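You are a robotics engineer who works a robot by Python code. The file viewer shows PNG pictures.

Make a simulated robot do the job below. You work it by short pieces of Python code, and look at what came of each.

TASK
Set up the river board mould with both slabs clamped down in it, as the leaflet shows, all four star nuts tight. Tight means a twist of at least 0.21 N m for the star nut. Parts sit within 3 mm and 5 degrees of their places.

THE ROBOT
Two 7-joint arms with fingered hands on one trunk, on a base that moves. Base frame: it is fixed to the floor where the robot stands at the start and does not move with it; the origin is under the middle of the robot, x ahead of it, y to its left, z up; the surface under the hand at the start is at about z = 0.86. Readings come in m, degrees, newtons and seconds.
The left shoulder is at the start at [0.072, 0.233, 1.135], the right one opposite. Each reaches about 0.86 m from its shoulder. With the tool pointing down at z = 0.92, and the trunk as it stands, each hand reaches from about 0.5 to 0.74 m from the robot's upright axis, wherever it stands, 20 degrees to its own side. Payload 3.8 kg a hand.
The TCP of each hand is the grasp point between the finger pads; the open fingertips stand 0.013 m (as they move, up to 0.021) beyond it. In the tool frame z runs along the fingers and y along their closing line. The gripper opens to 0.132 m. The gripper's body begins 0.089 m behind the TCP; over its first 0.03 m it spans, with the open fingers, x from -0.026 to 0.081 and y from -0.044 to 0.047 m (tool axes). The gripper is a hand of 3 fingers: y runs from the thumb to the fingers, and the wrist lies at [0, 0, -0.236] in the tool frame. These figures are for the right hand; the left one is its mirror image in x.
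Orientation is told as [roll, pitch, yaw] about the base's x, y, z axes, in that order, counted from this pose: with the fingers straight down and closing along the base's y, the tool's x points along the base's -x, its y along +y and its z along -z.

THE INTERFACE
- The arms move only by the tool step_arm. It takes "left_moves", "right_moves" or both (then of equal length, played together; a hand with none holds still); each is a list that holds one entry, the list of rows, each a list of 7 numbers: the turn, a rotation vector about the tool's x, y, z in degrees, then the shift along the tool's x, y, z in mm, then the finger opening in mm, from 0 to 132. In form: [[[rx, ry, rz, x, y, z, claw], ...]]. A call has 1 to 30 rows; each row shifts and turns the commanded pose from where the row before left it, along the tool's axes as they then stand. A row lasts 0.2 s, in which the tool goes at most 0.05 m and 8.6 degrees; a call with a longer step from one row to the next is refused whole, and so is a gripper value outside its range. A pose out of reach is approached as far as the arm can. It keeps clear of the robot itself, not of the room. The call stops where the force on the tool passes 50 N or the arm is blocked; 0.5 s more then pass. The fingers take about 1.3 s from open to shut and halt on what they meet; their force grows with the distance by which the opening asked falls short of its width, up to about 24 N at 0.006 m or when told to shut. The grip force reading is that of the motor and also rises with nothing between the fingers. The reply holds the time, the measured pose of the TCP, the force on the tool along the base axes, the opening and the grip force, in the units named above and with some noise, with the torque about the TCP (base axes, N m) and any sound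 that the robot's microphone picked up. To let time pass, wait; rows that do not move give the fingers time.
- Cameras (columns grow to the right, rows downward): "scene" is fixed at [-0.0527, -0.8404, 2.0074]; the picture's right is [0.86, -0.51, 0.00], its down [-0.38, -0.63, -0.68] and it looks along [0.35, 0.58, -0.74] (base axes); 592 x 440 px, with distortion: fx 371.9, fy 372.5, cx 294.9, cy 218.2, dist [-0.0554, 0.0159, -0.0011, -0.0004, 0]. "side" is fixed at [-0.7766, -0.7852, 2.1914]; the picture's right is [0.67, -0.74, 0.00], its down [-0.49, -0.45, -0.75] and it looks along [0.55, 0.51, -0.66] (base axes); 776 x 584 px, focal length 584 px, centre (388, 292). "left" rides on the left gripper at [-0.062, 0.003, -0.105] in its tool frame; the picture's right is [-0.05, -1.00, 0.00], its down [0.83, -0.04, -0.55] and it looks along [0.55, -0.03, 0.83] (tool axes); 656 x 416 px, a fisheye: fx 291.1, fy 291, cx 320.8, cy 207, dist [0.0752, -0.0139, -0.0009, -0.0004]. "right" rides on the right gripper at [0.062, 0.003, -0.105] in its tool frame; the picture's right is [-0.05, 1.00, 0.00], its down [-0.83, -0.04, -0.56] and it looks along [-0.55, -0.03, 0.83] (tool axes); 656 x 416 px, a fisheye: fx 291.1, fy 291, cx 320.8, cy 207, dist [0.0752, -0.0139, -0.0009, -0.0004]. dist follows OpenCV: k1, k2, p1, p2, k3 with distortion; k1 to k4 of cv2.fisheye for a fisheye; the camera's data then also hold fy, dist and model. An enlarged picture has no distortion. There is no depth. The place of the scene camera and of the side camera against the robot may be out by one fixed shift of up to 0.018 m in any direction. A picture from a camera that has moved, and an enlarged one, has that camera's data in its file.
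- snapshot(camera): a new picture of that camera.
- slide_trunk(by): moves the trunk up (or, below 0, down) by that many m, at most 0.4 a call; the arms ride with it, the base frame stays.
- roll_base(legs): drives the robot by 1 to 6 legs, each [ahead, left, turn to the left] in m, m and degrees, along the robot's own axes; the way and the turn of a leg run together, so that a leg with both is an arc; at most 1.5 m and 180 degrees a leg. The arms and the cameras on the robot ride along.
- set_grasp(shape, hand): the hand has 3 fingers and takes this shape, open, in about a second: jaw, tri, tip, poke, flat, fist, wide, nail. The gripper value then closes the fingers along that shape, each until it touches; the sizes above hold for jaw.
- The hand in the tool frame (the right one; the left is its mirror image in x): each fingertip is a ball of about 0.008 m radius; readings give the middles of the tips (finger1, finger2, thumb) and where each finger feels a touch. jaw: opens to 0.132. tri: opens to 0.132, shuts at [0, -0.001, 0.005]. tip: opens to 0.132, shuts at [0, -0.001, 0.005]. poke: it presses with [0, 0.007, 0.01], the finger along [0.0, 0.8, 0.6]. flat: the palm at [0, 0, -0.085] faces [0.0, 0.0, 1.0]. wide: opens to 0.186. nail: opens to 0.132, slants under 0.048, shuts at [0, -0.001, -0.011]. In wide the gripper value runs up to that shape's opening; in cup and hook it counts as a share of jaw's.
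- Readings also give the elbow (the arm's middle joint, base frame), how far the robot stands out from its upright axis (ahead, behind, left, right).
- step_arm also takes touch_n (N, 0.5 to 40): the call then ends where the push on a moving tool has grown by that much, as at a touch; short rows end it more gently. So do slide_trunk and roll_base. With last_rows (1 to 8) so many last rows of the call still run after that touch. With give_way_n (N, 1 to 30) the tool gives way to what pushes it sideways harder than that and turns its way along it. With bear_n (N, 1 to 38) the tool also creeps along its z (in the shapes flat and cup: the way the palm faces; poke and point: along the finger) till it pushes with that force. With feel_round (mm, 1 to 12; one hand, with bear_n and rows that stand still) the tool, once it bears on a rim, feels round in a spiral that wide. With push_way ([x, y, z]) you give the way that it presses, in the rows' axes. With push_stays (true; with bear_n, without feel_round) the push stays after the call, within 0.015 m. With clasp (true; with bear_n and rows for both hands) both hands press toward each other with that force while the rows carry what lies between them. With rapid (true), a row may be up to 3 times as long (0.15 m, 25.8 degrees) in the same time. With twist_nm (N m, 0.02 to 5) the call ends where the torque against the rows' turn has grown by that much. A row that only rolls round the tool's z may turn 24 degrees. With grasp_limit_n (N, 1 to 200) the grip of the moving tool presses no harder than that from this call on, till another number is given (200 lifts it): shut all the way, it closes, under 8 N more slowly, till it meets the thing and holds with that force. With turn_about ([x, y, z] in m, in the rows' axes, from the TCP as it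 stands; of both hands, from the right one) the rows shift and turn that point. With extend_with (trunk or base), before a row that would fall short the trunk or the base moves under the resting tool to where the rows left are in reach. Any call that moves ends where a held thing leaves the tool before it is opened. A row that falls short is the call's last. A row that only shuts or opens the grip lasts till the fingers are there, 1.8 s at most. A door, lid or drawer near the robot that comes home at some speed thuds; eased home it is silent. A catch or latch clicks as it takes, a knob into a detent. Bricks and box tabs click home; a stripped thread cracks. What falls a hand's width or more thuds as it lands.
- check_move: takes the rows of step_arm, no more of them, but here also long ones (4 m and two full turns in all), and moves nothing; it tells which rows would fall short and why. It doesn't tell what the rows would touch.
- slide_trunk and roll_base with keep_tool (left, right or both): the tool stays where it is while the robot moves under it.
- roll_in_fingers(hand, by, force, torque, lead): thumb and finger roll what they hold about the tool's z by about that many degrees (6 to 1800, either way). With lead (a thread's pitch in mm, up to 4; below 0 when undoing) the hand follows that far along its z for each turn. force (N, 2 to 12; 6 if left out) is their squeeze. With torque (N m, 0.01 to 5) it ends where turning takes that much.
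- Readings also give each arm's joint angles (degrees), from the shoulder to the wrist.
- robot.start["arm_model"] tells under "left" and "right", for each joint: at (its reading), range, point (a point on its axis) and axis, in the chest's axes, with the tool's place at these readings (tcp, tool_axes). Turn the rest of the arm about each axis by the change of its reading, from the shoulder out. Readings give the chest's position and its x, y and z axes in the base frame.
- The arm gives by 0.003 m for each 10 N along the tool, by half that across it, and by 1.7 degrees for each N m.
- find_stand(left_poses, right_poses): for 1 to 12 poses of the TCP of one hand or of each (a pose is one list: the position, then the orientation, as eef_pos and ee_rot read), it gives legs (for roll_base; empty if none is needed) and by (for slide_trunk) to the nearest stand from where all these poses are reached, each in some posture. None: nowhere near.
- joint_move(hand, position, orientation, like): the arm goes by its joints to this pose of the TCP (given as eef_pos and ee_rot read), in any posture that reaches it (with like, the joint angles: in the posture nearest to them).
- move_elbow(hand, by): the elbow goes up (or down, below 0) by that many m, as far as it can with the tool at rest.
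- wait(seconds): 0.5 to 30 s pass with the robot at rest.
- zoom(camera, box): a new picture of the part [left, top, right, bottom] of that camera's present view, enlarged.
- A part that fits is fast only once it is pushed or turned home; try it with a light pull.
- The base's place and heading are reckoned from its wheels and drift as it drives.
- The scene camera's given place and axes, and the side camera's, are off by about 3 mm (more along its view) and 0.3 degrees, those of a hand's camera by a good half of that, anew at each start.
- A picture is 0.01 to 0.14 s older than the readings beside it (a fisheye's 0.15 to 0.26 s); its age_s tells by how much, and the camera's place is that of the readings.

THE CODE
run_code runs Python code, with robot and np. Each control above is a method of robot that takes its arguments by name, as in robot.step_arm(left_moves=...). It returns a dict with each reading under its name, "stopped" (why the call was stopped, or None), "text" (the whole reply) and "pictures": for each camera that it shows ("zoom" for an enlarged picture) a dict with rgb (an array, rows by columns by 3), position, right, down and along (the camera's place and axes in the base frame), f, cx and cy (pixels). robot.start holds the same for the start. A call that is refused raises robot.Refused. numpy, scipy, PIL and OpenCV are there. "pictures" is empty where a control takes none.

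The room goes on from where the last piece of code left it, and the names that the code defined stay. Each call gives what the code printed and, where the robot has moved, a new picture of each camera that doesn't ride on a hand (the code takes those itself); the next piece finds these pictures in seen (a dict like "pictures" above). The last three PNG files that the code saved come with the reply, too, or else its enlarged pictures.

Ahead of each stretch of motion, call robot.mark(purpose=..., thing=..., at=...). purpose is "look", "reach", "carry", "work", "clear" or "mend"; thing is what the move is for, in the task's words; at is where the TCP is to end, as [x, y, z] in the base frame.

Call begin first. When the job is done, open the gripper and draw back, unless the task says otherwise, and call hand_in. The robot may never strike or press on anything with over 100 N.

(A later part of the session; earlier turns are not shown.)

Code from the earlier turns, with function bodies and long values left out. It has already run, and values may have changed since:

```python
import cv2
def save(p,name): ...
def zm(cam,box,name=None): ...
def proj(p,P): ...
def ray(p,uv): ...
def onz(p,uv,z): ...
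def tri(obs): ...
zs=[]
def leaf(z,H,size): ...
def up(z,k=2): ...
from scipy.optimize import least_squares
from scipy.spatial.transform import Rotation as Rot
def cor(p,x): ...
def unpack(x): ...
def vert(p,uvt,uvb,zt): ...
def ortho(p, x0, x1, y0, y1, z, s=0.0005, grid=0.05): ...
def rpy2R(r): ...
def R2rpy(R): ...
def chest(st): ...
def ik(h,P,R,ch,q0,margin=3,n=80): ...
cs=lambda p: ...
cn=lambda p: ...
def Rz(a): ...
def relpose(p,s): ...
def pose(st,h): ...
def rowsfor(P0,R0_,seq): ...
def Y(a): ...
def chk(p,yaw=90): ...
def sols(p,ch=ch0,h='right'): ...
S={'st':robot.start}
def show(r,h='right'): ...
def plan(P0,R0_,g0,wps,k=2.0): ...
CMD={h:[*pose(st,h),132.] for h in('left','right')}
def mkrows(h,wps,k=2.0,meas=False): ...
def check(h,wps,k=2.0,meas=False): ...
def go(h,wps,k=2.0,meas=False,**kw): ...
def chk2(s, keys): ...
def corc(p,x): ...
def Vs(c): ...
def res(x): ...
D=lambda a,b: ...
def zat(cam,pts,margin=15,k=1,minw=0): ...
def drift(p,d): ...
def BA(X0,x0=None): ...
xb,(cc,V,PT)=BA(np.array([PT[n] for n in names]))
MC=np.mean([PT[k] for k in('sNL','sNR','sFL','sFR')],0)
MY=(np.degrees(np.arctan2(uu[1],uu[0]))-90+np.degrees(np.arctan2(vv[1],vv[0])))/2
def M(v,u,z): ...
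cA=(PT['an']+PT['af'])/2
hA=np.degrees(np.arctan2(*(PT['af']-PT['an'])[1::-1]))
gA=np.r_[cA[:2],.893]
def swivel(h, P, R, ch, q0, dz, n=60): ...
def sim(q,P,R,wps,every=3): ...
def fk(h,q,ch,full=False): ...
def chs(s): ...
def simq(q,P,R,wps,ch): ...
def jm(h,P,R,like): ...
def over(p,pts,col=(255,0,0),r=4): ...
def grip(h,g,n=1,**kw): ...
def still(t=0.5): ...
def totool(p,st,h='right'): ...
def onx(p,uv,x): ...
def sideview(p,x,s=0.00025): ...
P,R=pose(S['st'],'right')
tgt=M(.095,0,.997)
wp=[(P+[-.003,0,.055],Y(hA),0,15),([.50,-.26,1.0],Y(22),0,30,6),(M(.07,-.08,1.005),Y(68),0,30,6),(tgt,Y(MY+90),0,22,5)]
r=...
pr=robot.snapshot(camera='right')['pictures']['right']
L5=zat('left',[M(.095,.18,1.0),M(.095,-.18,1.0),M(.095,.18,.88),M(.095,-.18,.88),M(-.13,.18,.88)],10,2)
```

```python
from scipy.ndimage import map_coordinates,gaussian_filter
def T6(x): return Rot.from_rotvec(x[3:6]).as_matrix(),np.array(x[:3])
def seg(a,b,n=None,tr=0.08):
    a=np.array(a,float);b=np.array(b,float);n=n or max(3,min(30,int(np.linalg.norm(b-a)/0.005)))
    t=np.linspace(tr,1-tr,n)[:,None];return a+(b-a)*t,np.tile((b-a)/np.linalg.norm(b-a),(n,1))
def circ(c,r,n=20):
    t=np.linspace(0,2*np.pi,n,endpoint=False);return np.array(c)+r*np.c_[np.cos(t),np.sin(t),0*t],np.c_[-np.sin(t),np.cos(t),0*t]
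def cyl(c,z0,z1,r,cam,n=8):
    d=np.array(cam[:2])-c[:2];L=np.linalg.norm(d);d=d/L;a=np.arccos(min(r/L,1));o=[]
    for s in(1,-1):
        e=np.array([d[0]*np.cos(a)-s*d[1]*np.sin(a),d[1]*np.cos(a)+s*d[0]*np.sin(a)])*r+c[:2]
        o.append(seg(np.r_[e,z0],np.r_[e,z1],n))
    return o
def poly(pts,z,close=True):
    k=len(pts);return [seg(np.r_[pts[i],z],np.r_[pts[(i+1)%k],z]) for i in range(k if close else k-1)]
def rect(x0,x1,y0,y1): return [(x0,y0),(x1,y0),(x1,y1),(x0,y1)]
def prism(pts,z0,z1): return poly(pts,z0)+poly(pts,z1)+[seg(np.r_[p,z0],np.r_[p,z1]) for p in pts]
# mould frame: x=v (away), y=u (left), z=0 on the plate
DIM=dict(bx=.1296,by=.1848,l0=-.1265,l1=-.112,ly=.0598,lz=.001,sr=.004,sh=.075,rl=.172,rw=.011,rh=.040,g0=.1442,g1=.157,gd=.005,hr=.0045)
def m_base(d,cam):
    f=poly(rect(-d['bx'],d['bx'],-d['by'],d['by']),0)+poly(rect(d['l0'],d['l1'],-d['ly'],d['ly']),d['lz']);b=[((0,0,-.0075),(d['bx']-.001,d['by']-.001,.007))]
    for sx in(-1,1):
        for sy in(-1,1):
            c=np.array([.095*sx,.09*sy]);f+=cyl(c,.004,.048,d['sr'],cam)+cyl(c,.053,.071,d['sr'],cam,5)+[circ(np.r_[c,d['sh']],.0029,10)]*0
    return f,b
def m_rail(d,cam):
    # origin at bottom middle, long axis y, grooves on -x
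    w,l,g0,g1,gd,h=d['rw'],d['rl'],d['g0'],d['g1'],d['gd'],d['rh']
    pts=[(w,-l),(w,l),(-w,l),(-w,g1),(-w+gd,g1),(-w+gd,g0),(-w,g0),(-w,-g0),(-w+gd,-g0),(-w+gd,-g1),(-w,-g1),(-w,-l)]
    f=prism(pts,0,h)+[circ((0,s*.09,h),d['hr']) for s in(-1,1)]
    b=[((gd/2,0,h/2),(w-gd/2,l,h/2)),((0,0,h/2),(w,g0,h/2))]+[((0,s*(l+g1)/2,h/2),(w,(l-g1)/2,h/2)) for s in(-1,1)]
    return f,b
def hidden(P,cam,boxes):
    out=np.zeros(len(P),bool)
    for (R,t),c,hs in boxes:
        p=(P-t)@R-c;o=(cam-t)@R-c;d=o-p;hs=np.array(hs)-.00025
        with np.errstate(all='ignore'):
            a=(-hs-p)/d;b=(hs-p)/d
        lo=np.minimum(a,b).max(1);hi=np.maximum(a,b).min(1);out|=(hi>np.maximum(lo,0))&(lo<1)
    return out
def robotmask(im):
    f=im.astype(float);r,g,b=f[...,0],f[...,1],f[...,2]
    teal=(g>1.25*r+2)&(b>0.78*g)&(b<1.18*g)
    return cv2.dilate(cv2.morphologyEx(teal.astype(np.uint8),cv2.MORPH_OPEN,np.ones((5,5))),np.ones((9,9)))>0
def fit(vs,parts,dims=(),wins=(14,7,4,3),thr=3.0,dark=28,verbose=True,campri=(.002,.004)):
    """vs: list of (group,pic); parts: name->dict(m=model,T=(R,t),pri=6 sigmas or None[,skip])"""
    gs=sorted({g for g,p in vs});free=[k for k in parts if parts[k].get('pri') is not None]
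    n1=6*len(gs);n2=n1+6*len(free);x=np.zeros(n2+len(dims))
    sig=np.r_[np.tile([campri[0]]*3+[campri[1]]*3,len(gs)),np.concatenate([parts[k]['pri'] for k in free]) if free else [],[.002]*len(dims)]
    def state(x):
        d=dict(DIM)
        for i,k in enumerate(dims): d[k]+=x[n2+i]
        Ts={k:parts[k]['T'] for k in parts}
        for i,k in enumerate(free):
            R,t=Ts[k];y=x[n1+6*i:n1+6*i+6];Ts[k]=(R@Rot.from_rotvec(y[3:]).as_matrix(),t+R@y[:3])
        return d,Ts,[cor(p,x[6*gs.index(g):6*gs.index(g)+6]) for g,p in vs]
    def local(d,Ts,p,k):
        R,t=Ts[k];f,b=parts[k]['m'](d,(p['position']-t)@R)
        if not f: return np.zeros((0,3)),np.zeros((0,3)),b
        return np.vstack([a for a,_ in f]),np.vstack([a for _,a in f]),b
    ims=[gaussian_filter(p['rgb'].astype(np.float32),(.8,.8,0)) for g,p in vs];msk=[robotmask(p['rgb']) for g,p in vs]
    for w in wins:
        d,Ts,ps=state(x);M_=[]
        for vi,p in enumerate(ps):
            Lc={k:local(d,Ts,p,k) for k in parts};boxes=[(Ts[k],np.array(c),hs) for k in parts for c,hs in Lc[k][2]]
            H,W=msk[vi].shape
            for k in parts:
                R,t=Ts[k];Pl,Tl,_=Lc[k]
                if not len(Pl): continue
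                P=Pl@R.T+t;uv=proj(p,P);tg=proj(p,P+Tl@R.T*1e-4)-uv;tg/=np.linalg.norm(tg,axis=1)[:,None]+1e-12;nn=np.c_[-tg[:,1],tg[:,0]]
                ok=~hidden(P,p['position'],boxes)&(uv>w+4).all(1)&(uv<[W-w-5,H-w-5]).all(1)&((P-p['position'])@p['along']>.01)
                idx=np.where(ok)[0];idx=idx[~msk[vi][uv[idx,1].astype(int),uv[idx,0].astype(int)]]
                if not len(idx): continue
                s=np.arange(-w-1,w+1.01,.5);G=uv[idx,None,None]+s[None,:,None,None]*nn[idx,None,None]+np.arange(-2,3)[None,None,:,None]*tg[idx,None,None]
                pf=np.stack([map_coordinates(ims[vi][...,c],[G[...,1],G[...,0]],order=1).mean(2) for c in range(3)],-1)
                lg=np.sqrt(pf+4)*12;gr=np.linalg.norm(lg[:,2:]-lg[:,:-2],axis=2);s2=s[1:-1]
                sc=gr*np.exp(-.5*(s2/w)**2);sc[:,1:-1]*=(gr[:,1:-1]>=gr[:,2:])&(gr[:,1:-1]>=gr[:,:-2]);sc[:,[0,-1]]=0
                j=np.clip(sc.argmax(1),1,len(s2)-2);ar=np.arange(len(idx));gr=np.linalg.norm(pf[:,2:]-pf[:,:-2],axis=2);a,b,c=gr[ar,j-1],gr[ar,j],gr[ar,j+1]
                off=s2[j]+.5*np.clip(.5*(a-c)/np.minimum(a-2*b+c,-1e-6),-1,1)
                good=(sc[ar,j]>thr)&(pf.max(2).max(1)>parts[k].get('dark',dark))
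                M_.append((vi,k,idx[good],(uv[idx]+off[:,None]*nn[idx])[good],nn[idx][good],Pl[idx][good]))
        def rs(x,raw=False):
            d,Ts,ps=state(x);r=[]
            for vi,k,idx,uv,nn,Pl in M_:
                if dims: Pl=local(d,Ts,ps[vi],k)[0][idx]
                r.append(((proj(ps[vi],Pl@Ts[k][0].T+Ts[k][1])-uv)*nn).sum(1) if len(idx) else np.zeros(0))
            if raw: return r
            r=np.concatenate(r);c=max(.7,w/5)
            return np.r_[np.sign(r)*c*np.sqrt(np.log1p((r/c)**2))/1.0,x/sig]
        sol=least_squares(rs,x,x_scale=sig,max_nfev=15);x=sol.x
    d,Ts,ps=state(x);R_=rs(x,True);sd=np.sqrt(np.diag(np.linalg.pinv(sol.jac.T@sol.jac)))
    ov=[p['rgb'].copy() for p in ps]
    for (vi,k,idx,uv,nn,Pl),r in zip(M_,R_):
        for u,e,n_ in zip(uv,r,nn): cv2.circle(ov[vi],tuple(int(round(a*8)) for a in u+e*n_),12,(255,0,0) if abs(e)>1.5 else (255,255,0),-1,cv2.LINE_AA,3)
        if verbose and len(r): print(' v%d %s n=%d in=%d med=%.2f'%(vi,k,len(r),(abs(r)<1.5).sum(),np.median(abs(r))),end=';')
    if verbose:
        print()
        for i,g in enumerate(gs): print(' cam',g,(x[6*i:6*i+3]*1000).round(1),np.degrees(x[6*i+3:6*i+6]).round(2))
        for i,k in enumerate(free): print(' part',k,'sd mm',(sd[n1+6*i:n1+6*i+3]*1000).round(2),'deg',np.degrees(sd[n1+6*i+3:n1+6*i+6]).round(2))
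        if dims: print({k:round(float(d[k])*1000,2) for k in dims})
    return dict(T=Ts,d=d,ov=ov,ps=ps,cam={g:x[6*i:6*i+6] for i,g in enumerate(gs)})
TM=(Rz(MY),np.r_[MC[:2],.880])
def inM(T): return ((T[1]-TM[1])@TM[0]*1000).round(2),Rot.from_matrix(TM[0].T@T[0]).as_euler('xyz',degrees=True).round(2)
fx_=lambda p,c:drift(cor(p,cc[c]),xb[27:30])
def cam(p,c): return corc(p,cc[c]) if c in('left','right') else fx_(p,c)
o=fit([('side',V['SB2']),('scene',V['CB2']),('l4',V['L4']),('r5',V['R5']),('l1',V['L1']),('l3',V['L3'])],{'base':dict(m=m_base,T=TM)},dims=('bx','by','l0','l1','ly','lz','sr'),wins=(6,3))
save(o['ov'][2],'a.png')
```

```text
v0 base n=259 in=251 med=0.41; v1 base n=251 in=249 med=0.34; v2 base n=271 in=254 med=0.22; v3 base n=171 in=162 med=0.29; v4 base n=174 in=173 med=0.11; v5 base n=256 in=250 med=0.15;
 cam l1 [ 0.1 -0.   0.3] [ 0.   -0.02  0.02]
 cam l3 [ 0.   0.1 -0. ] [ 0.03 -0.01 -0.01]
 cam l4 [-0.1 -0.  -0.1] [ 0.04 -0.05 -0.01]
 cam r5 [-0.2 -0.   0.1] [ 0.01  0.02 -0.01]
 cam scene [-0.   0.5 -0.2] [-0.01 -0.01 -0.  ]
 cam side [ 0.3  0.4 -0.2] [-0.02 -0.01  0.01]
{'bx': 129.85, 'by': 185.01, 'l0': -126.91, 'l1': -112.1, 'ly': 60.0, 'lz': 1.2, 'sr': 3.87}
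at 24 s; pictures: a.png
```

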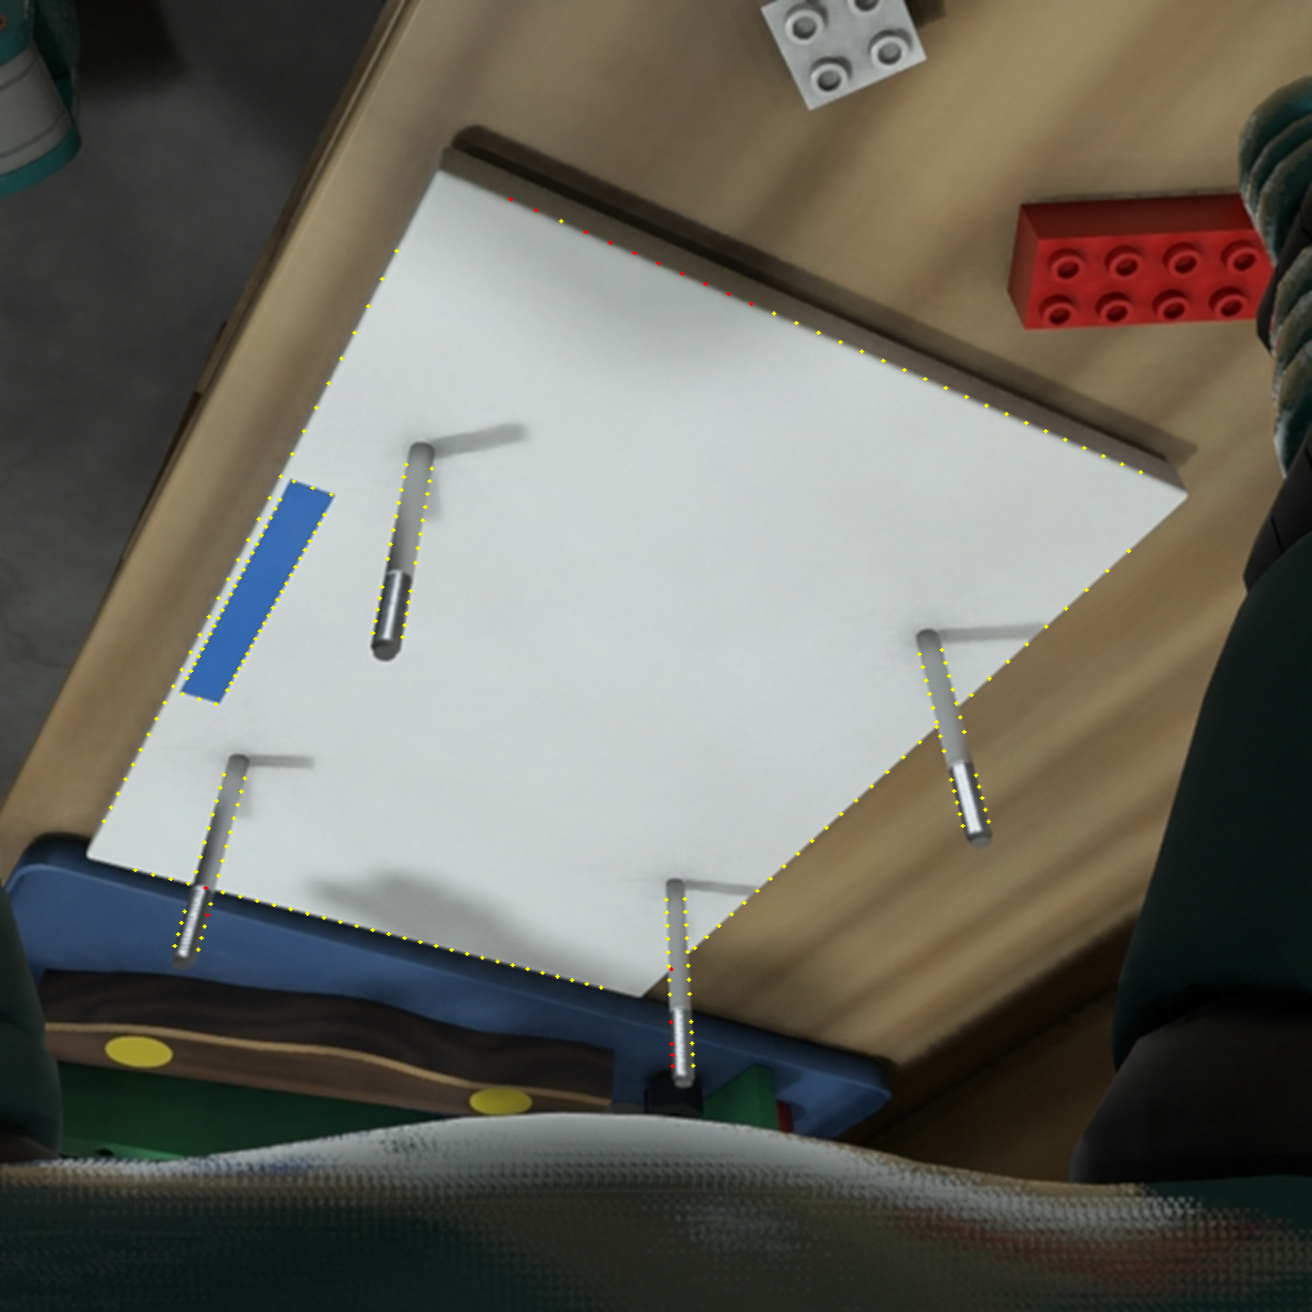

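```python
DIM.update(o['d'])
cB=(PT['bn']+PT['bf'])/2;hB=np.degrees(np.arctan2(*(PT['bf']-PT['bn'])[1::-1]))
pr6=[.002]*3+[.003,.003,.01]
o=fit([('scene',V['C1']),('scene',V['C2']),('r2',V['R2']),('r6',V['R6']),('l2',V['L2']),('l3',V['L3'])],{'A':dict(m=m_rail,T=(Rz(hA-90),np.r_[cA[:2],.864]),pri=pr6,dark=10),'B':dict(m=m_rail,T=(Rz(hB-90),np.r_[cB[:2],.864]),pri=pr6,dark=10)},dims=('rl','rw','rh','g0','g1','gd','hr'),wins=(6,4,3),thr=2,campri=(.0003,.0005))
print(o['T']['A'][1],o['T']['B'][1]);DIM.update(o['d'])
def held(Tl,h='right'):
    P,R=pose(S['st'],h);return (R@Tl[0],P+R@Tl[1])
def tolocal(T,h='right'):
    P,R=pose(S['st'],h);return (R.T@T[0],R.T@(T[1]-P))
P,R=pose(S['st'],'right')
TA=(Rz(MY),P+[0,0,-.027])
zs=zat('side',[M(.095,.18,1.0),M(.095,-.18,.96),M(-.13,.185,.88),M(-.13,-.1,.88)],5,1.5)
zc=zat('scene',[M(.095,.18,1.0),M(.095,-.18,.96),M(-.13,.185,.88),M(-.13,-.185,.88)],5,2)
zr=zat('right',[M(.095,.18,1.0),M(.13,.1,.88),M(-.13,.185,.88),M(-.13,-.1,.88),M(.095,-.09,1.0)],5,2)
zr2=zat('right',[M(.095,-.09,1.01),M(.095,-.05,1.01)],150,1.5)
vs=[('side',cam(zs,'side')),('scene',cam(zc,'scene')),('left',cam(L5,'left')),('right',cam(zr,'right')),('right',cam(zr2,'right'))]
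o=fit(vs,{'base':dict(m=m_base,T=TM),'A':dict(m=m_rail,T=TA,pri=[.003]*3+[.02,.05,.02])},wins=(20,12,7,4,3))
print(inM(o['T']['A']));save(o['ov'][0],'a.png');save(o['ov'][3],'b.png');save(o['ov'][4],'c.png')
```

```text
Traceback (most recent call last):
  File "code37", line 5, in <module>
    o=fit([('scene',V['C1']),('scene',V['C2']),('r2',V['R2']),('r6',V['R6']),('l2',V['L2']),('l3',V['L3'])],{'A':dict(m=m_rail,T=(Rz(hA-90),np.r_[cA[:2],.864]),pri=pr6,dark=10),'B':dict(m=m_rail,T=(Rz(hB-90),np.r_[cB[:2],.864]),pri=pr6,dark=10)},dims=('rl','rw','rh','g0','g1','gd','hr'),wins=(6,4,3),thr=2,campri=(.0003,.0005))
  File "code36", line 91, in fit
    sol=least_squares(rs,x,x_scale=sig,max_nfev=15);x=sol.x
  File "code36", line 86, in rs
    if dims: Pl=local(d,Ts,ps[vi],k)[0][idx]
                ~~~~~~~~~~~~~~~~~~~~~~~^^^^^
IndexError: index 308 is out of bounds for axis 0 with size 308
at 24 s; pictures: none, as the robot has not moved
```

```python
def seg(a,b,n=None,tr=0.08):
    a=np.array(a,float);b=np.array(b,float);L=np.linalg.norm(b-a);n=n or (3 if L<.019 else 7 if L<.07 else 28)
    t=np.linspace(tr,1-tr,n)[:,None];return a+(b-a)*t,np.tile((b-a)/L,(n,1))
o=fit([('scene',V['C1']),('scene',V['C2']),('r2',V['R2']),('r6',V['R6']),('l2',V['L2']),('l3',V['L3'])],{'A':dict(m=m_rail,T=(Rz(hA-90),np.r_[cA[:2],.864]),pri=pr6,dark=10),'B':dict(m=m_rail,T=(Rz(hB-90),np.r_[cB[:2],.864]),pri=pr6,dark=10)},dims=('rl','rw','rh','g0','g1','gd','hr'),wins=(6,4,3),thr=2,campri=(.0003,.0005))
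print(o['T']['A'][1],o['T']['B'][1]);DIM.update(o['d'])
def held(Tl,h='right'):
    P,R=pose(S['st'],h);return (R@Tl[0],P+R@Tl[1])
def tolocal(T,h='right'):
    P,R=pose(S['st'],h);return (R.T@T[0],R.T@(T[1]-P))
P,R=pose(S['st'],'right')
TA=(Rz(MY),P+[0,0,-.027])
zs=zat('side',[M(.095,.18,1.0),M(.095,-.18,.96),M(-.13,.185,.88),M(-.13,-.1,.88)],5,1.5)
zc=zat('scene',[M(.095,.18,1.0),M(.095,-.18,.96),M(-.13,.185,.88),M(-.13,-.185,.88)],5,2)
zr=zat('right',[M(.095,.18,1.0),M(.13,.1,.88),M(-.13,.185,.88),M(-.13,-.1,.88),M(.095,-.09,1.0)],5,2)
zr2=zat('right',[M(.095,-.09,1.01),M(.095,-.05,1.01)],150,1.5)
vs=[('side',cam(zs,'side')),('scene',cam(zc,'scene')),('left',cam(L5,'left')),('right',cam(zr,'right')),('right',cam(zr2,'right'))]
o=fit(vs,{'base':dict(m=m_base,T=TM),'A':dict(m=m_rail,T=TA,pri=[.003]*3+[.02,.05,.02])},wins=(20,12,7,4,3))
print(inM(o['T']['A']));save(o['ov'][0],'a.png');save(o['ov'][3],'b.png');save(o['ov'][4],'c.png')
```

```text
v0 A n=133 in=132 med=0.19; v0 B n=154 in=150 med=0.22; v1 A n=10 in=10 med=0.26; v1 B n=60 in=60 med=0.26; v2 A n=158 in=158 med=0.14; v2 B n=194 in=167 med=0.29; v3 A n=160 in=154 med=0.37; v3 B n=162 in=144 med=0.48; v4 A n=198 in=189 med=0.33; v4 B n=131 in=129 med=0.35; v5 A n=232 in=210 med=0.49; v5 B n=127 in=125 med=0.49;
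 cam l2 [ 0.1 -0.2  0. ] [-0.   -0.02  0.01]
 cam l3 [ 0.1 -0.1  0.2] [-0.01  0.01  0.01]
 cam r2 [-0.3  0.2  0.2] [ 0.01 -0.    0.  ]
 cam r6 [ 0.  -0.1 -0.4] [-0.    0.01  0.  ]
 cam scene [ 0.1  0.1 -0. ] [ 0.01 -0.    0.  ]
 part A sd mm [0.2  0.19 0.24] deg [0.03 0.08 0.02]
 part B sd mm [0.2  0.19 0.24] deg [0.03 0.08 0.02]
{'rl': 171.98, 'rw': 11.12, 'rh': 39.81, 'g0': 143.41, 'g1': 156.47, 'gd': 5.93, 'hr': 4.49}
[ 0.4839 -0.3528  0.8641] [ 0.5164 -0.4153  0.8641]
 v0 base n=141 in=139 med=0.19; v0 A n=162 in=160 med=0.17; v1 base n=162 in=158 med=0.13; v1 A n=86 in=83 med=0.23; v2 base n=163 in=149 med=0.34; v2 A n=97 in=84 med=0.50; v3 base n=158 in=157 med=0.26; v3 A n=85 in=75 med=0.52; v4 base n=20 in=19 med=0.39; v4 A n=21 in=17 med=0.58;
 cam left [ 3.5 -2.7  0.5] [ 0.14  0.06 -0.07]
 cam right [ 0.5 -2.5 -1.2] [ 0.07  0.14 -0.12]
 cam scene [ 0.5  0.6 -1.4] [ 0.   -0.   -0.01]
 cam side [-0.2  0.8 -2.1] [ 0.02 -0.04 -0.03]
 part A sd mm [0.11 0.08 0.1 ] deg [0.03 0.14 0.03]
(array([97.07, -1.99, 88.61]), array([ 0.26, -1.09, -0.22]))
at 24 s; pictures: a.png, b.png, c.png
```

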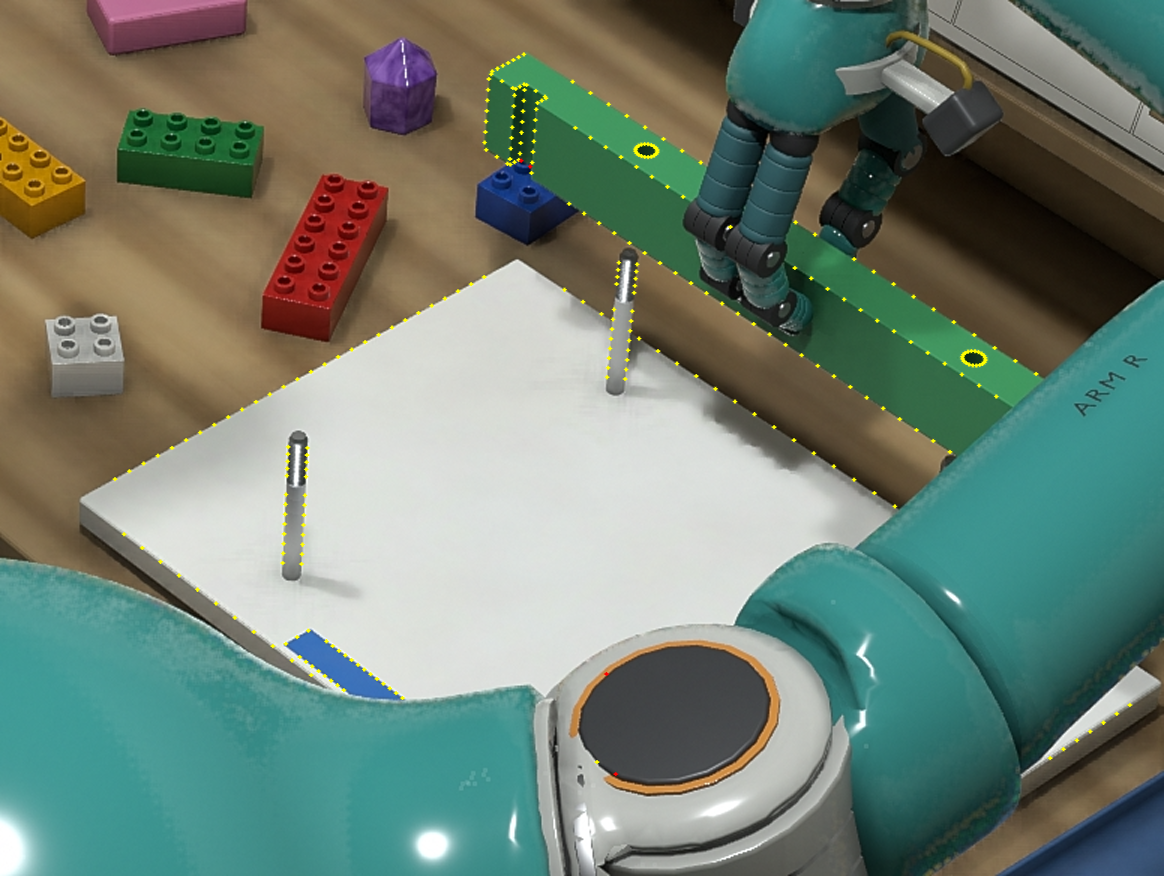

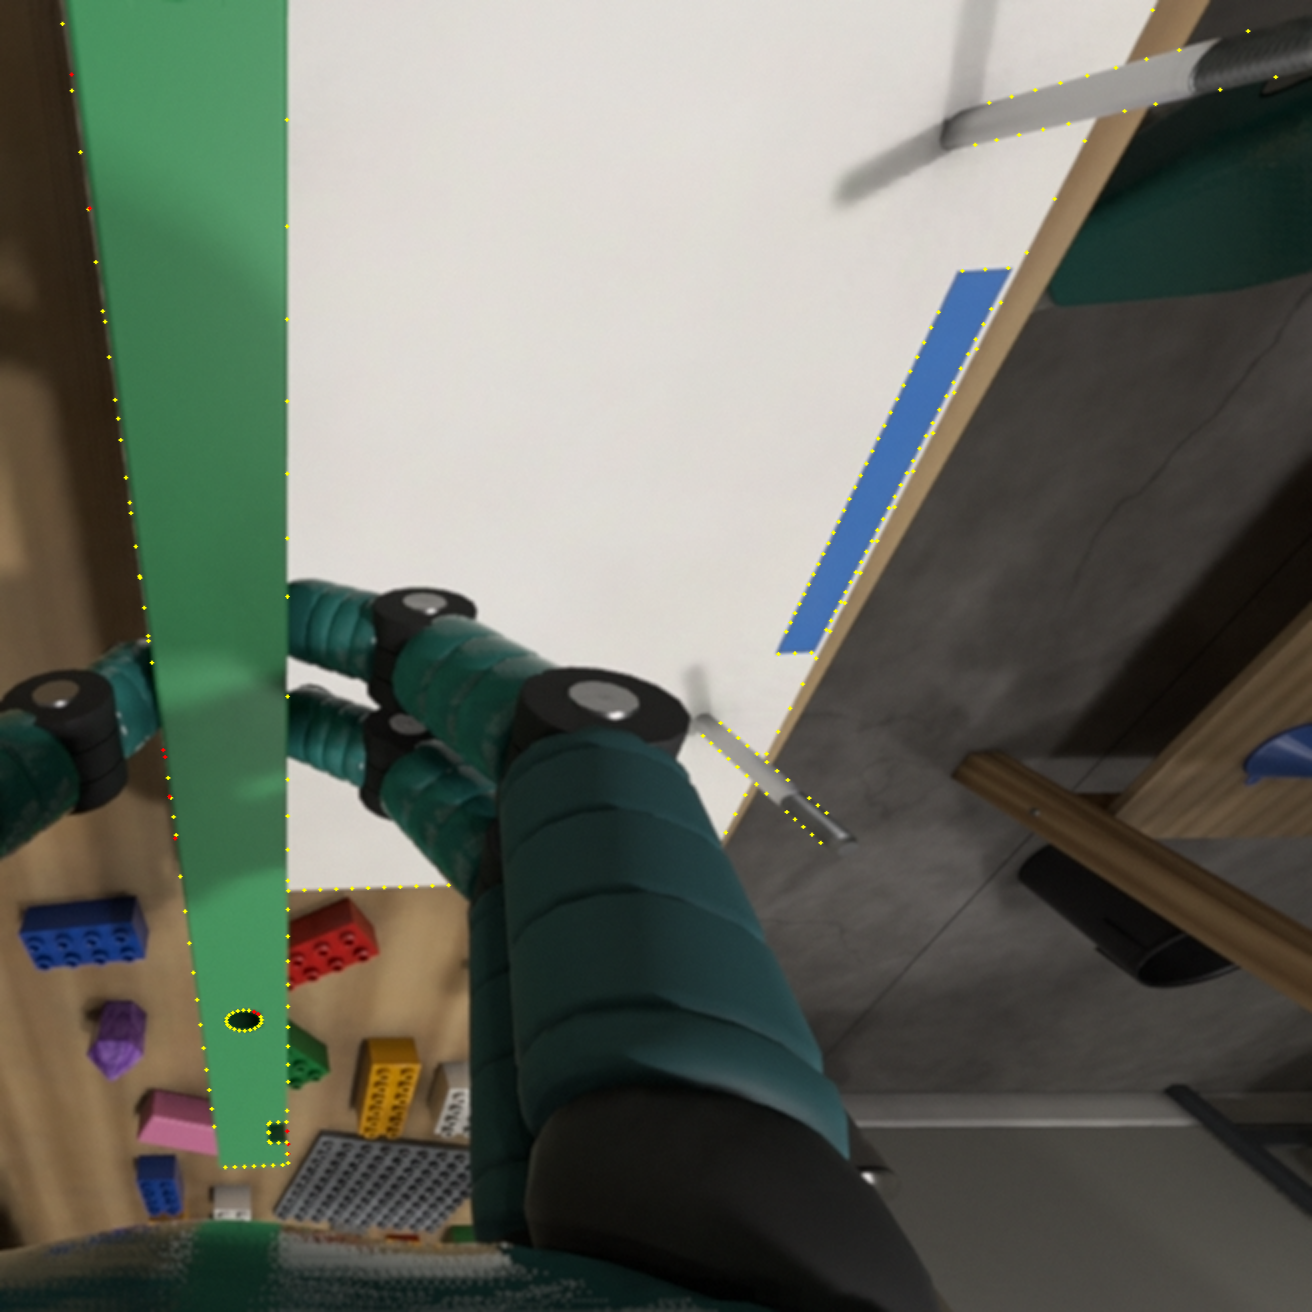

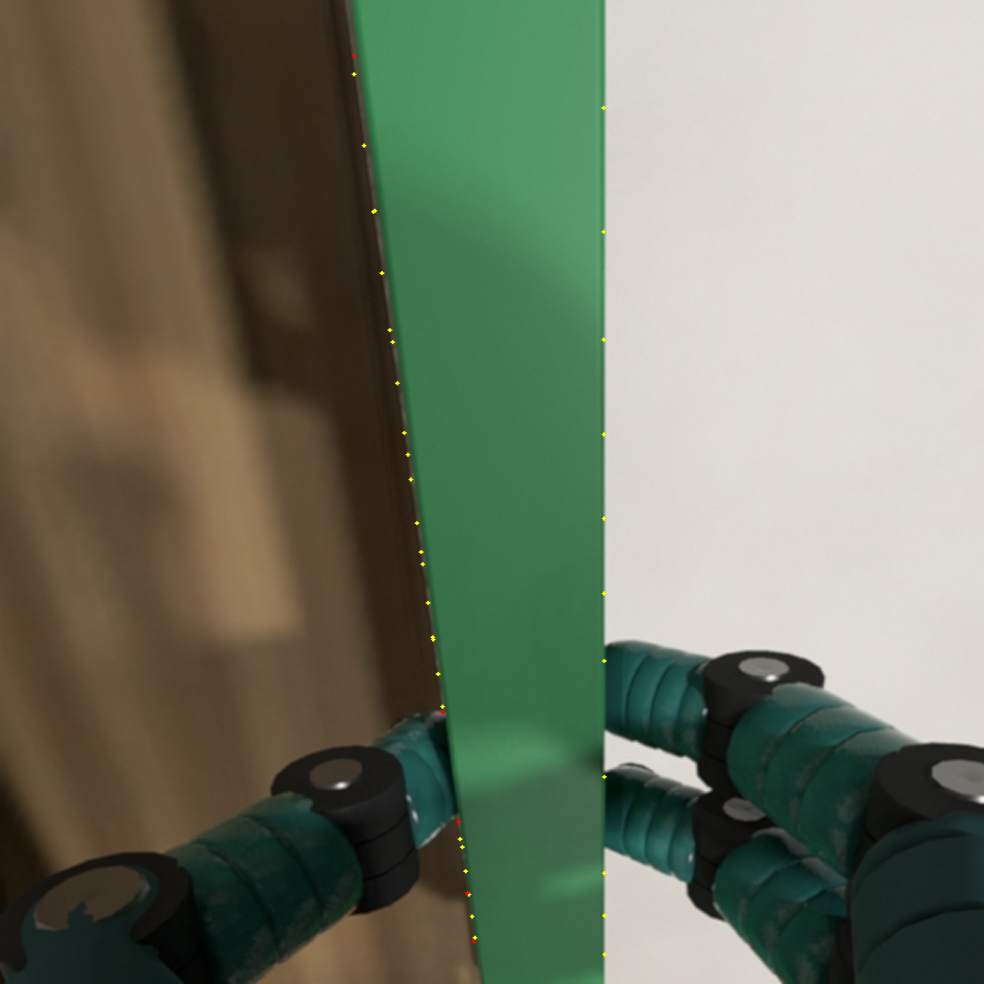

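```python
DIM.update(rl=.172,rw=.0111,rh=.040,g0=.1435,g1=.1565,gd=.006,hr=.0045)
def TinM(v,u,z,yaw=0): return (TM[0]@Rz(yaw),TM[1]+TM[0]@[v,u,z])
def tcp_for(Tn,Tg,h='right'):
    P,R=pose(S['st'],h);Rd=Tg[0]@Tn[0].T;return Rd@(P-Tn[1])+Tg[1],Rd@R
CC={'left':np.zeros(6),'right':np.zeros(6),'side':np.zeros(6),'scene':np.zeros(6)}
def look(pts,cams_=('side','scene','left','right'),margin=8,extra=None):
    out=[]
    for c in cams_:
        k={'side':1.5,'scene':2,'left':1.5,'right':1.5}[c]
        out.append((c,cor(cam(zat(c,pts,margin,k),c),CC[c])))
    return out
def upd(o):
    for c in o['cam']:
        if c in CC: CC[c]=CC[c]+o['cam'][c]
def mont(ims,name='a.png',h=650):
    ims=[cv2.resize(i,(int(i.shape[1]*h/i.shape[0]),h),interpolation=cv2.INTER_AREA) for i in ims]
    rows=[np.hstack(ims[i:i+2]) for i in range(0,len(ims),2)];W=max(r.shape[1] for r in rows)
    save(np.vstack([np.pad(r,((0,0),(0,W-r.shape[1]),(0,0))) for r in rows]),name)
upd(o)
TL=tolocal(o['T']['A'])
Pg,Rg=tcp_for(o['T']['A'],TinM(.095,0,.078))
r=go('right',[(Pg,Rg,0,5,1)],k=1,meas=True);r=still()
ptsA=[M(.095,.18,1.0),M(.095,-.18,.96),M(-.13,.185,.88),M(-.13,-.15,.88),M(.13,.185,.88)]
vs=look(ptsA)
o=fit(vs,{'base':dict(m=m_base,T=TM),'A':dict(m=m_rail,T=held(TL),pri=[.002]*3+[.02,.03,.02])},wins=(10,6,4,3));upd(o)
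print(inM(o['T']['A']));mont(o['ov'])
```

```text
t=25.2 stop: None | pos [0.5979, 0.0369, 0.9865] rot [0.9, 0.1, 82.4] F [0.1, -0.3, -3.3] M [0.02, -0.01, 0.02] w 0.0192 gf 24.0 
   q [114.1, 71.9, -79.2, 89.3, -75.5, 92.7, 83.9] elb [0.5022, -0.2456, 1.2031]
   > right_touch: [[0.0116, 0.0106, 0.0051], [-0.012, 0.011, 0.0057], [0.0004, -0.0112, 0.0034]]
   > right joints allow a turn about the tool's z of: [90.0, -250.0]
   > stops so far: 1, the hardest at 52 N
   err mm [-0.3 -0.1  0.8] deg [ 0.18  0.19 -0.22]
 v0 base n=142 in=139 med=0.15; v0 A n=159 in=156 med=0.17; v1 base n=149 in=142 med=0.11; v1 A n=88 in=88 med=0.26; v2 base n=270 in=261 med=0.17; v2 A n=136 in=126 med=0.42; v3 base n=159 in=153 med=0.22; v3 A n=80 in=76 med=0.47;
 cam left [-0.1  0.  -0.2] [-0.02 -0.01  0.  ]
 cam right [0.3 0.4 0.6] [ 0.05  0.04 -0.07]
 cam scene [-0.2  0.1 -0.6] [ 0.01 -0.01 -0.01]
 cam side [-0.   0.6 -0.9] [ 0.   -0.01 -0.02]
 part A sd mm [0.13 0.09 0.12] deg [0.04 0.15 0.04]
(array([94.35,  0.43, 78.55]), array([ 0.18, -0.12, -0.21]))
at 26 s; pictures: scene, side, a.png
```

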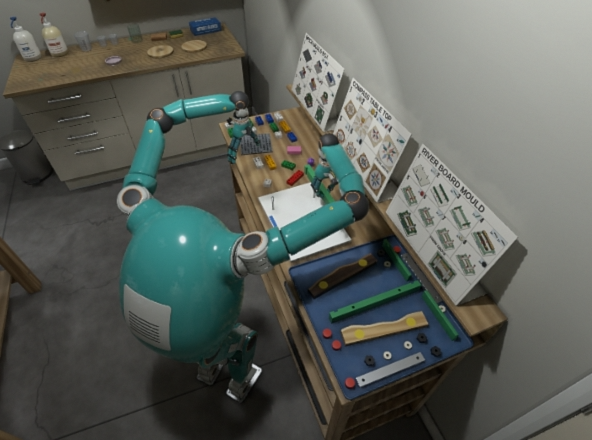

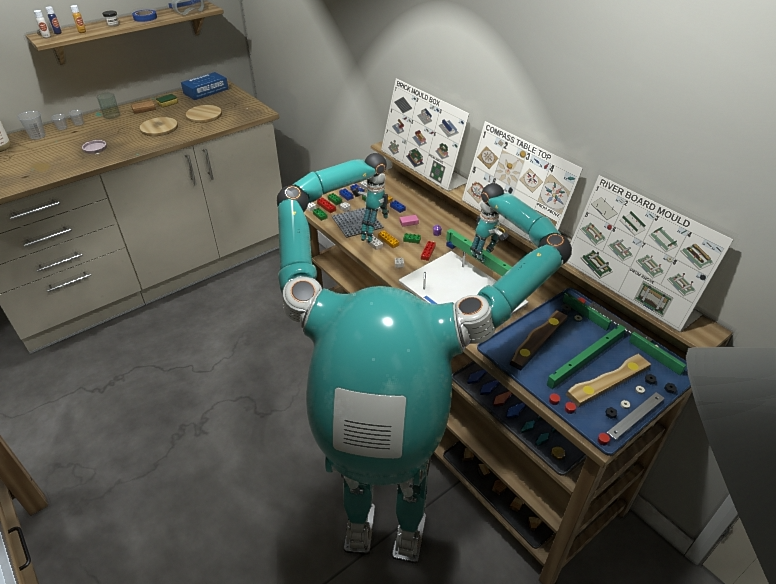

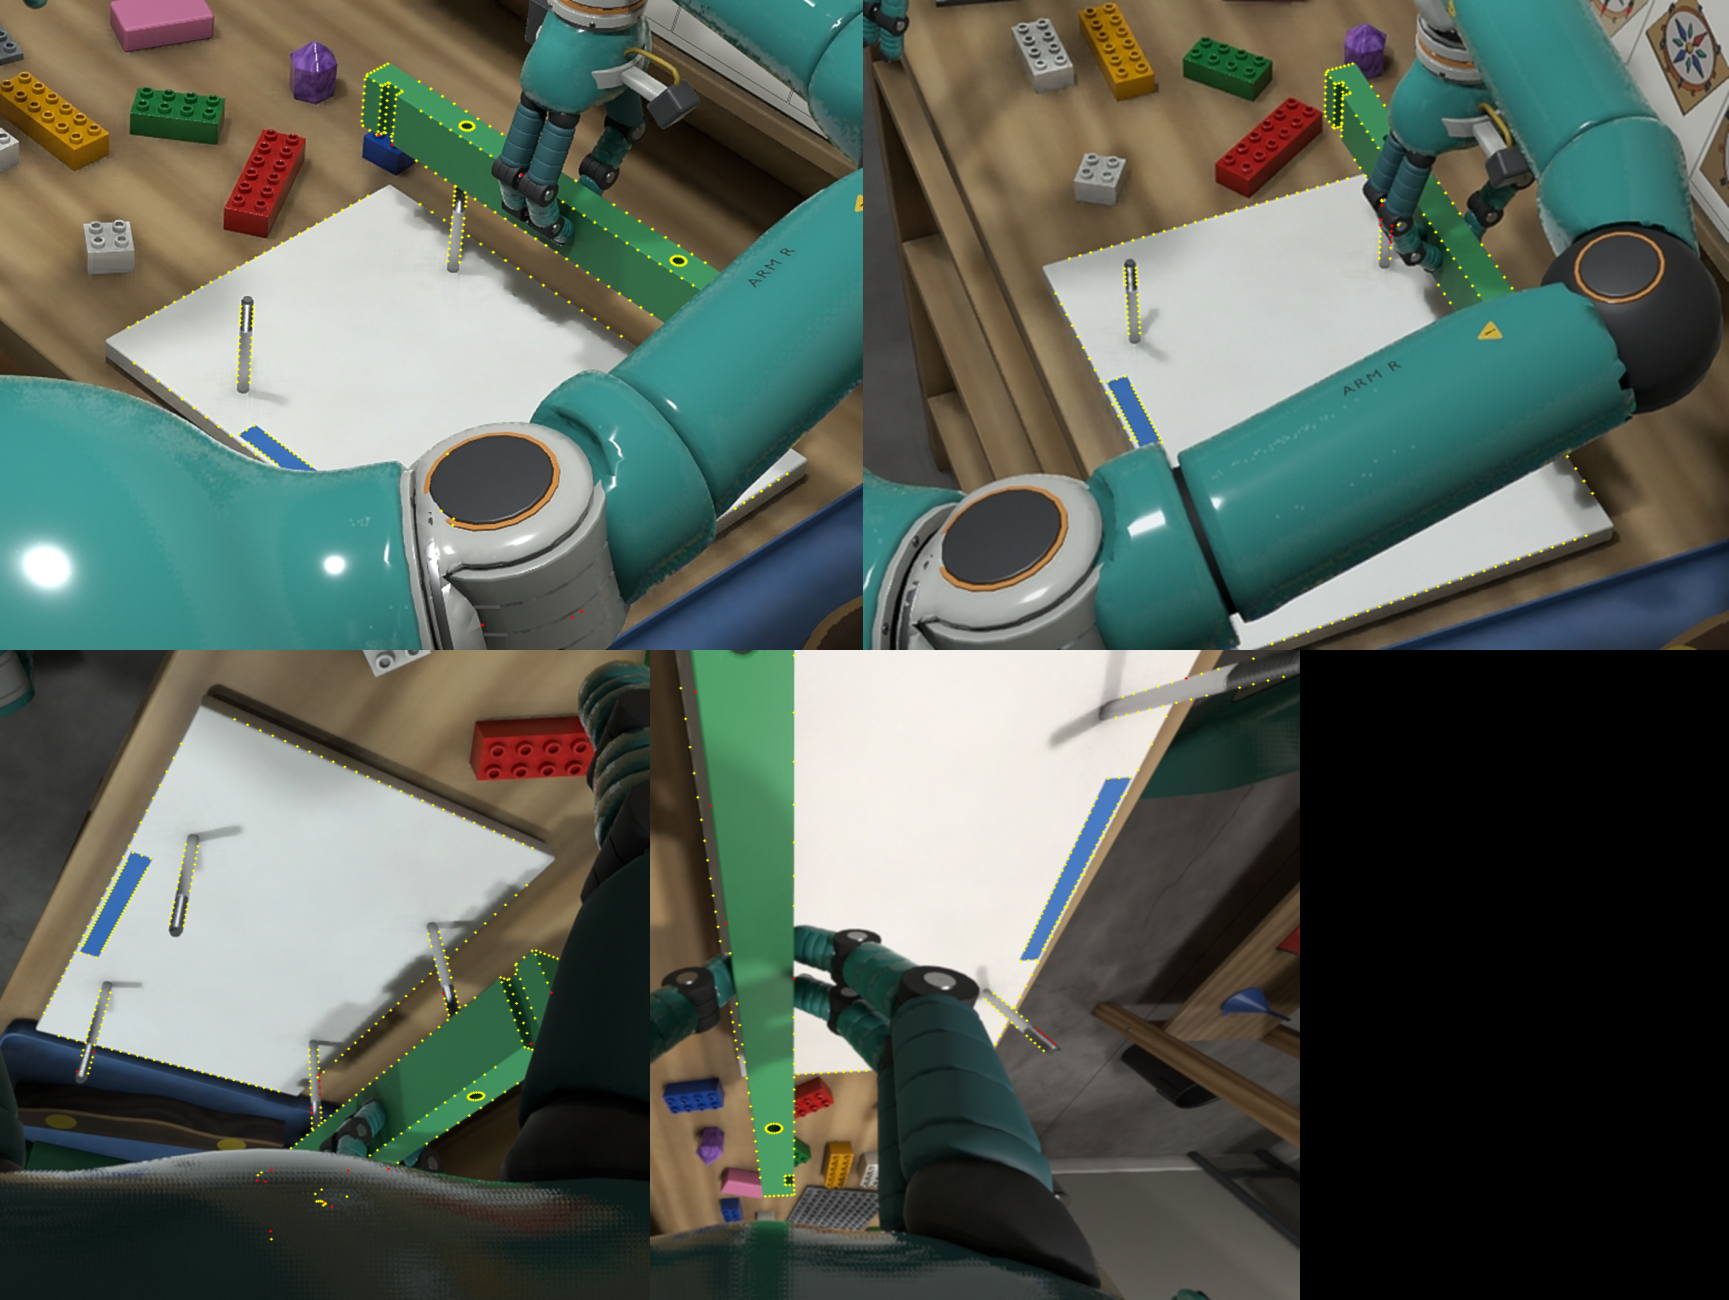

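```python
Tn=o['T']['A']
P1,R1_=tcp_for(Tn,TinM(.095,0,.0765));P2,_=tcp_for(Tn,TinM(.095,0,.066));P3,_=tcp_for(Tn,TinM(.095,0,-.001))
r=go('right',[(P1,R1_,0,2,1),(P2,R1_,0,3),(P3,R1_,0,5)],k=1,meas=True,touch_n=7)
r=still();print(r['right_mean force'],r['right_moment'],r['right_eef_pos'],P3)
```

```text
t=28.4 stop: stopped in row 11 (right hand): the force on the tool changed by as much as was asked; the commanded pose now lies on the row's line, as far along as the tool got | pos [0.5982, 0.0364, 0.9587] rot [1.1, 0.5, 82.8] F [0.5, 0.9, -2.5] M [-0.03, 0.0, -0.01] w 0.0194 gf 24.3 
   q [111.0, 71.3, -80.6, 90.1, -76.9, 89.4, 83.5] elb [0.5036, -0.2461, 1.1967]
   > right_touch: [[0.012, 0.0112, 0.0048], [-0.011, 0.0101, 0.0049], [-0.0004, -0.0118, 0.0032]]
   > right joints allow a turn about the tool's z of: [90.0, -250.0]
   > stops so far: 1, the hardest at 52 N
   > stopped in row 11 (right hand): the force on the tool changed by as much as was asked; the commanded pose now lies on the row's line, as far along as the tool got
[0.35, 0.2, -2.49] [0.03, -0.01, -0.01] [0.5984, 0.0364, 0.9589] [0.5984 0.0367 0.907 ]
at 29 s; pictures: scene, side
```

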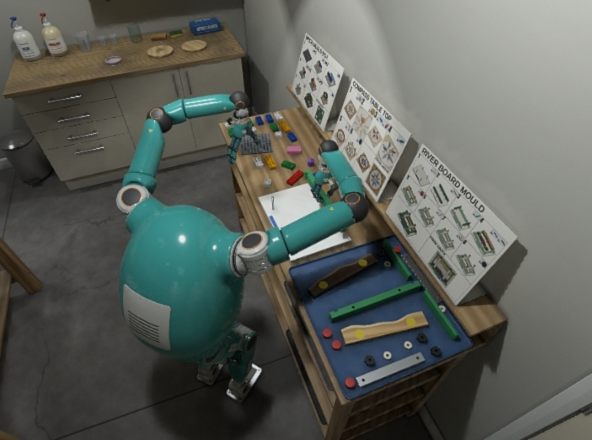

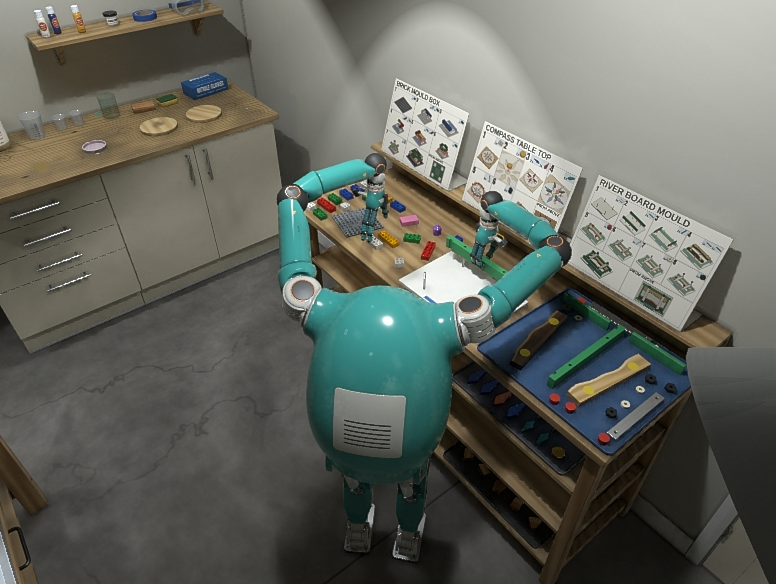

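```python
vs=look(ptsA)
o=fit(vs,{'base':dict(m=m_base,T=TM),'A':dict(m=m_rail,T=held(TL),pri=[.002]*3+[.02,.03,.02])},wins=(10,6,4,3),verbose=False);upd(o)
print(inM(o['T']['A']),o['cam']);save(o['ov'][2],'a.png')
```

```text
(array([94.65, -0.74, 50.87]), array([ 0.45, -0.43,  0.03])) {'left': array([ 0.0001, -0.    ,  0.0002,  0.0004,  0.0004,  0.0006]), 'right': array([-0.0005, -0.0004, -0.0013, -0.0006, -0.0002,  0.0018]), 'scene': array([-0.001 ,  0.0003,  0.    , -0.0001, -0.0004, -0.0006]), 'side': array([-0.0007,  0.0006, -0.0006, -0.0001, -0.0005, -0.0003])}
at 29 s; pictures: a.png
```

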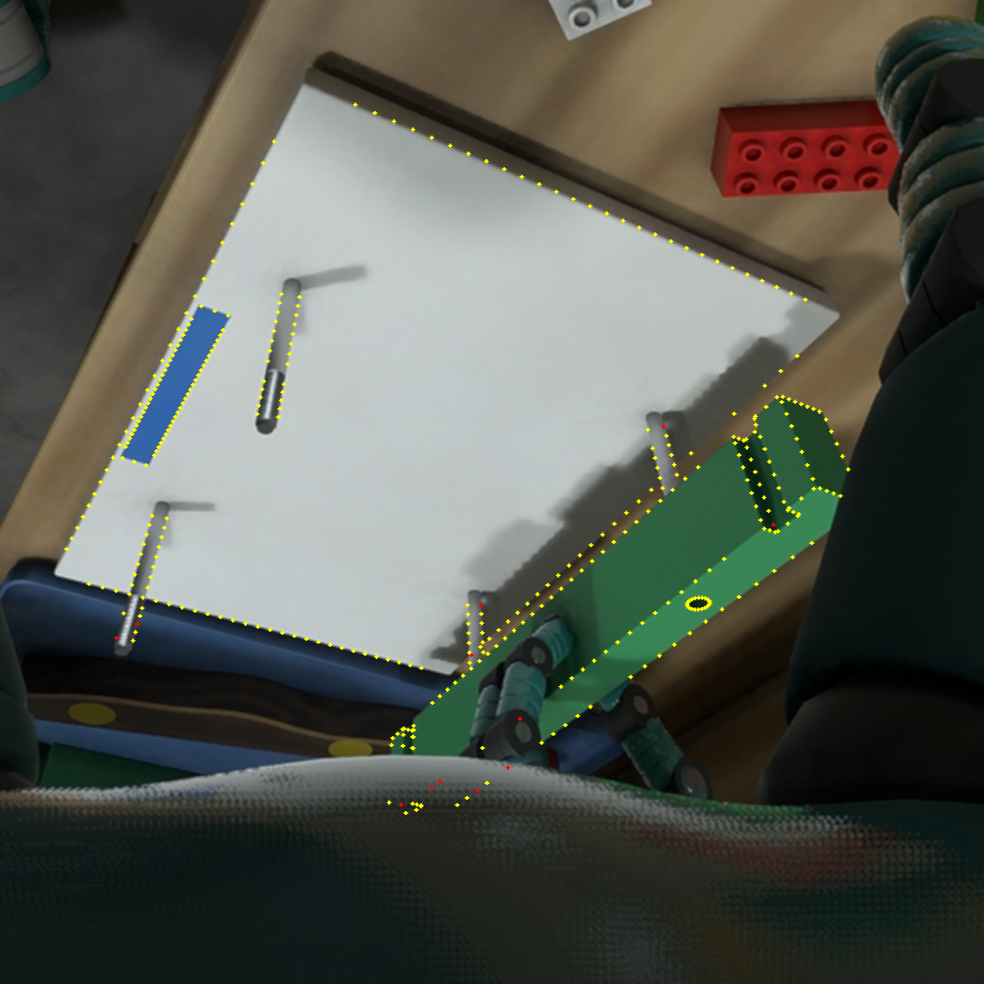

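```python
Tn=o['T']['A']
P1,R1_=tcp_for(Tn,TinM(.095,0,.0512));P2,_=tcp_for(Tn,TinM(.095,0,.045));P3,_=tcp_for(Tn,TinM(.095,0,-.0015))
r=go('right',[(P1,R1_,0,1,1),(P2,R1_,0,3),(P3,R1_,0,5)],k=1,meas=True,touch_n=9)
r=still();print(r['right_mean force'],r['right_moment'],r['right_eef_pos'],P3)
vs=look(ptsA)
o=fit(vs,{'base':dict(m=m_base,T=TM),'A':dict(m=m_rail,T=held(TL),pri=[.002]*3+[.02,.03,.02])},wins=(10,6,4,3),verbose=False);upd(o)
print(inM(o['T']['A']))
```

```text
t=32.1 stop: None | pos [0.5992, 0.0377, 0.9086] rot [1.2, 0.8, 83.0] F [0.3, -1.2, 2.4] M [0.0, -0.02, -0.04] w 0.0194 gf 23.6 
   q [106.1, 69.7, -81.8, 90.3, -79.9, 84.5, 83.8] elb [0.5107, -0.2401, 1.1747]
   > right_touch: [[0.0113, 0.0115, 0.0054], [-0.011, 0.0114, 0.0054], [0.0008, -0.0112, 0.0025]]
   > right joints allow a turn about the tool's z of: [90.0, -250.0]
   > stops so far: 1, the hardest at 52 N
   err mm [0.1 0.4 2.1] deg [ 0.1  -0.34  0.23]
[-0.42, -0.56, 2.64] [-0.02, -0.01, 0.03] [0.5992, 0.0377, 0.9086] [0.5991 0.0373 0.9065]
(array([95.69,  0.83,  0.82]), array([ 0.06, -0.73,  0.16]))
at 33 s; pictures: scene, side, 269_zoom.png, 271_zoom.png, 273_zoom.png
```

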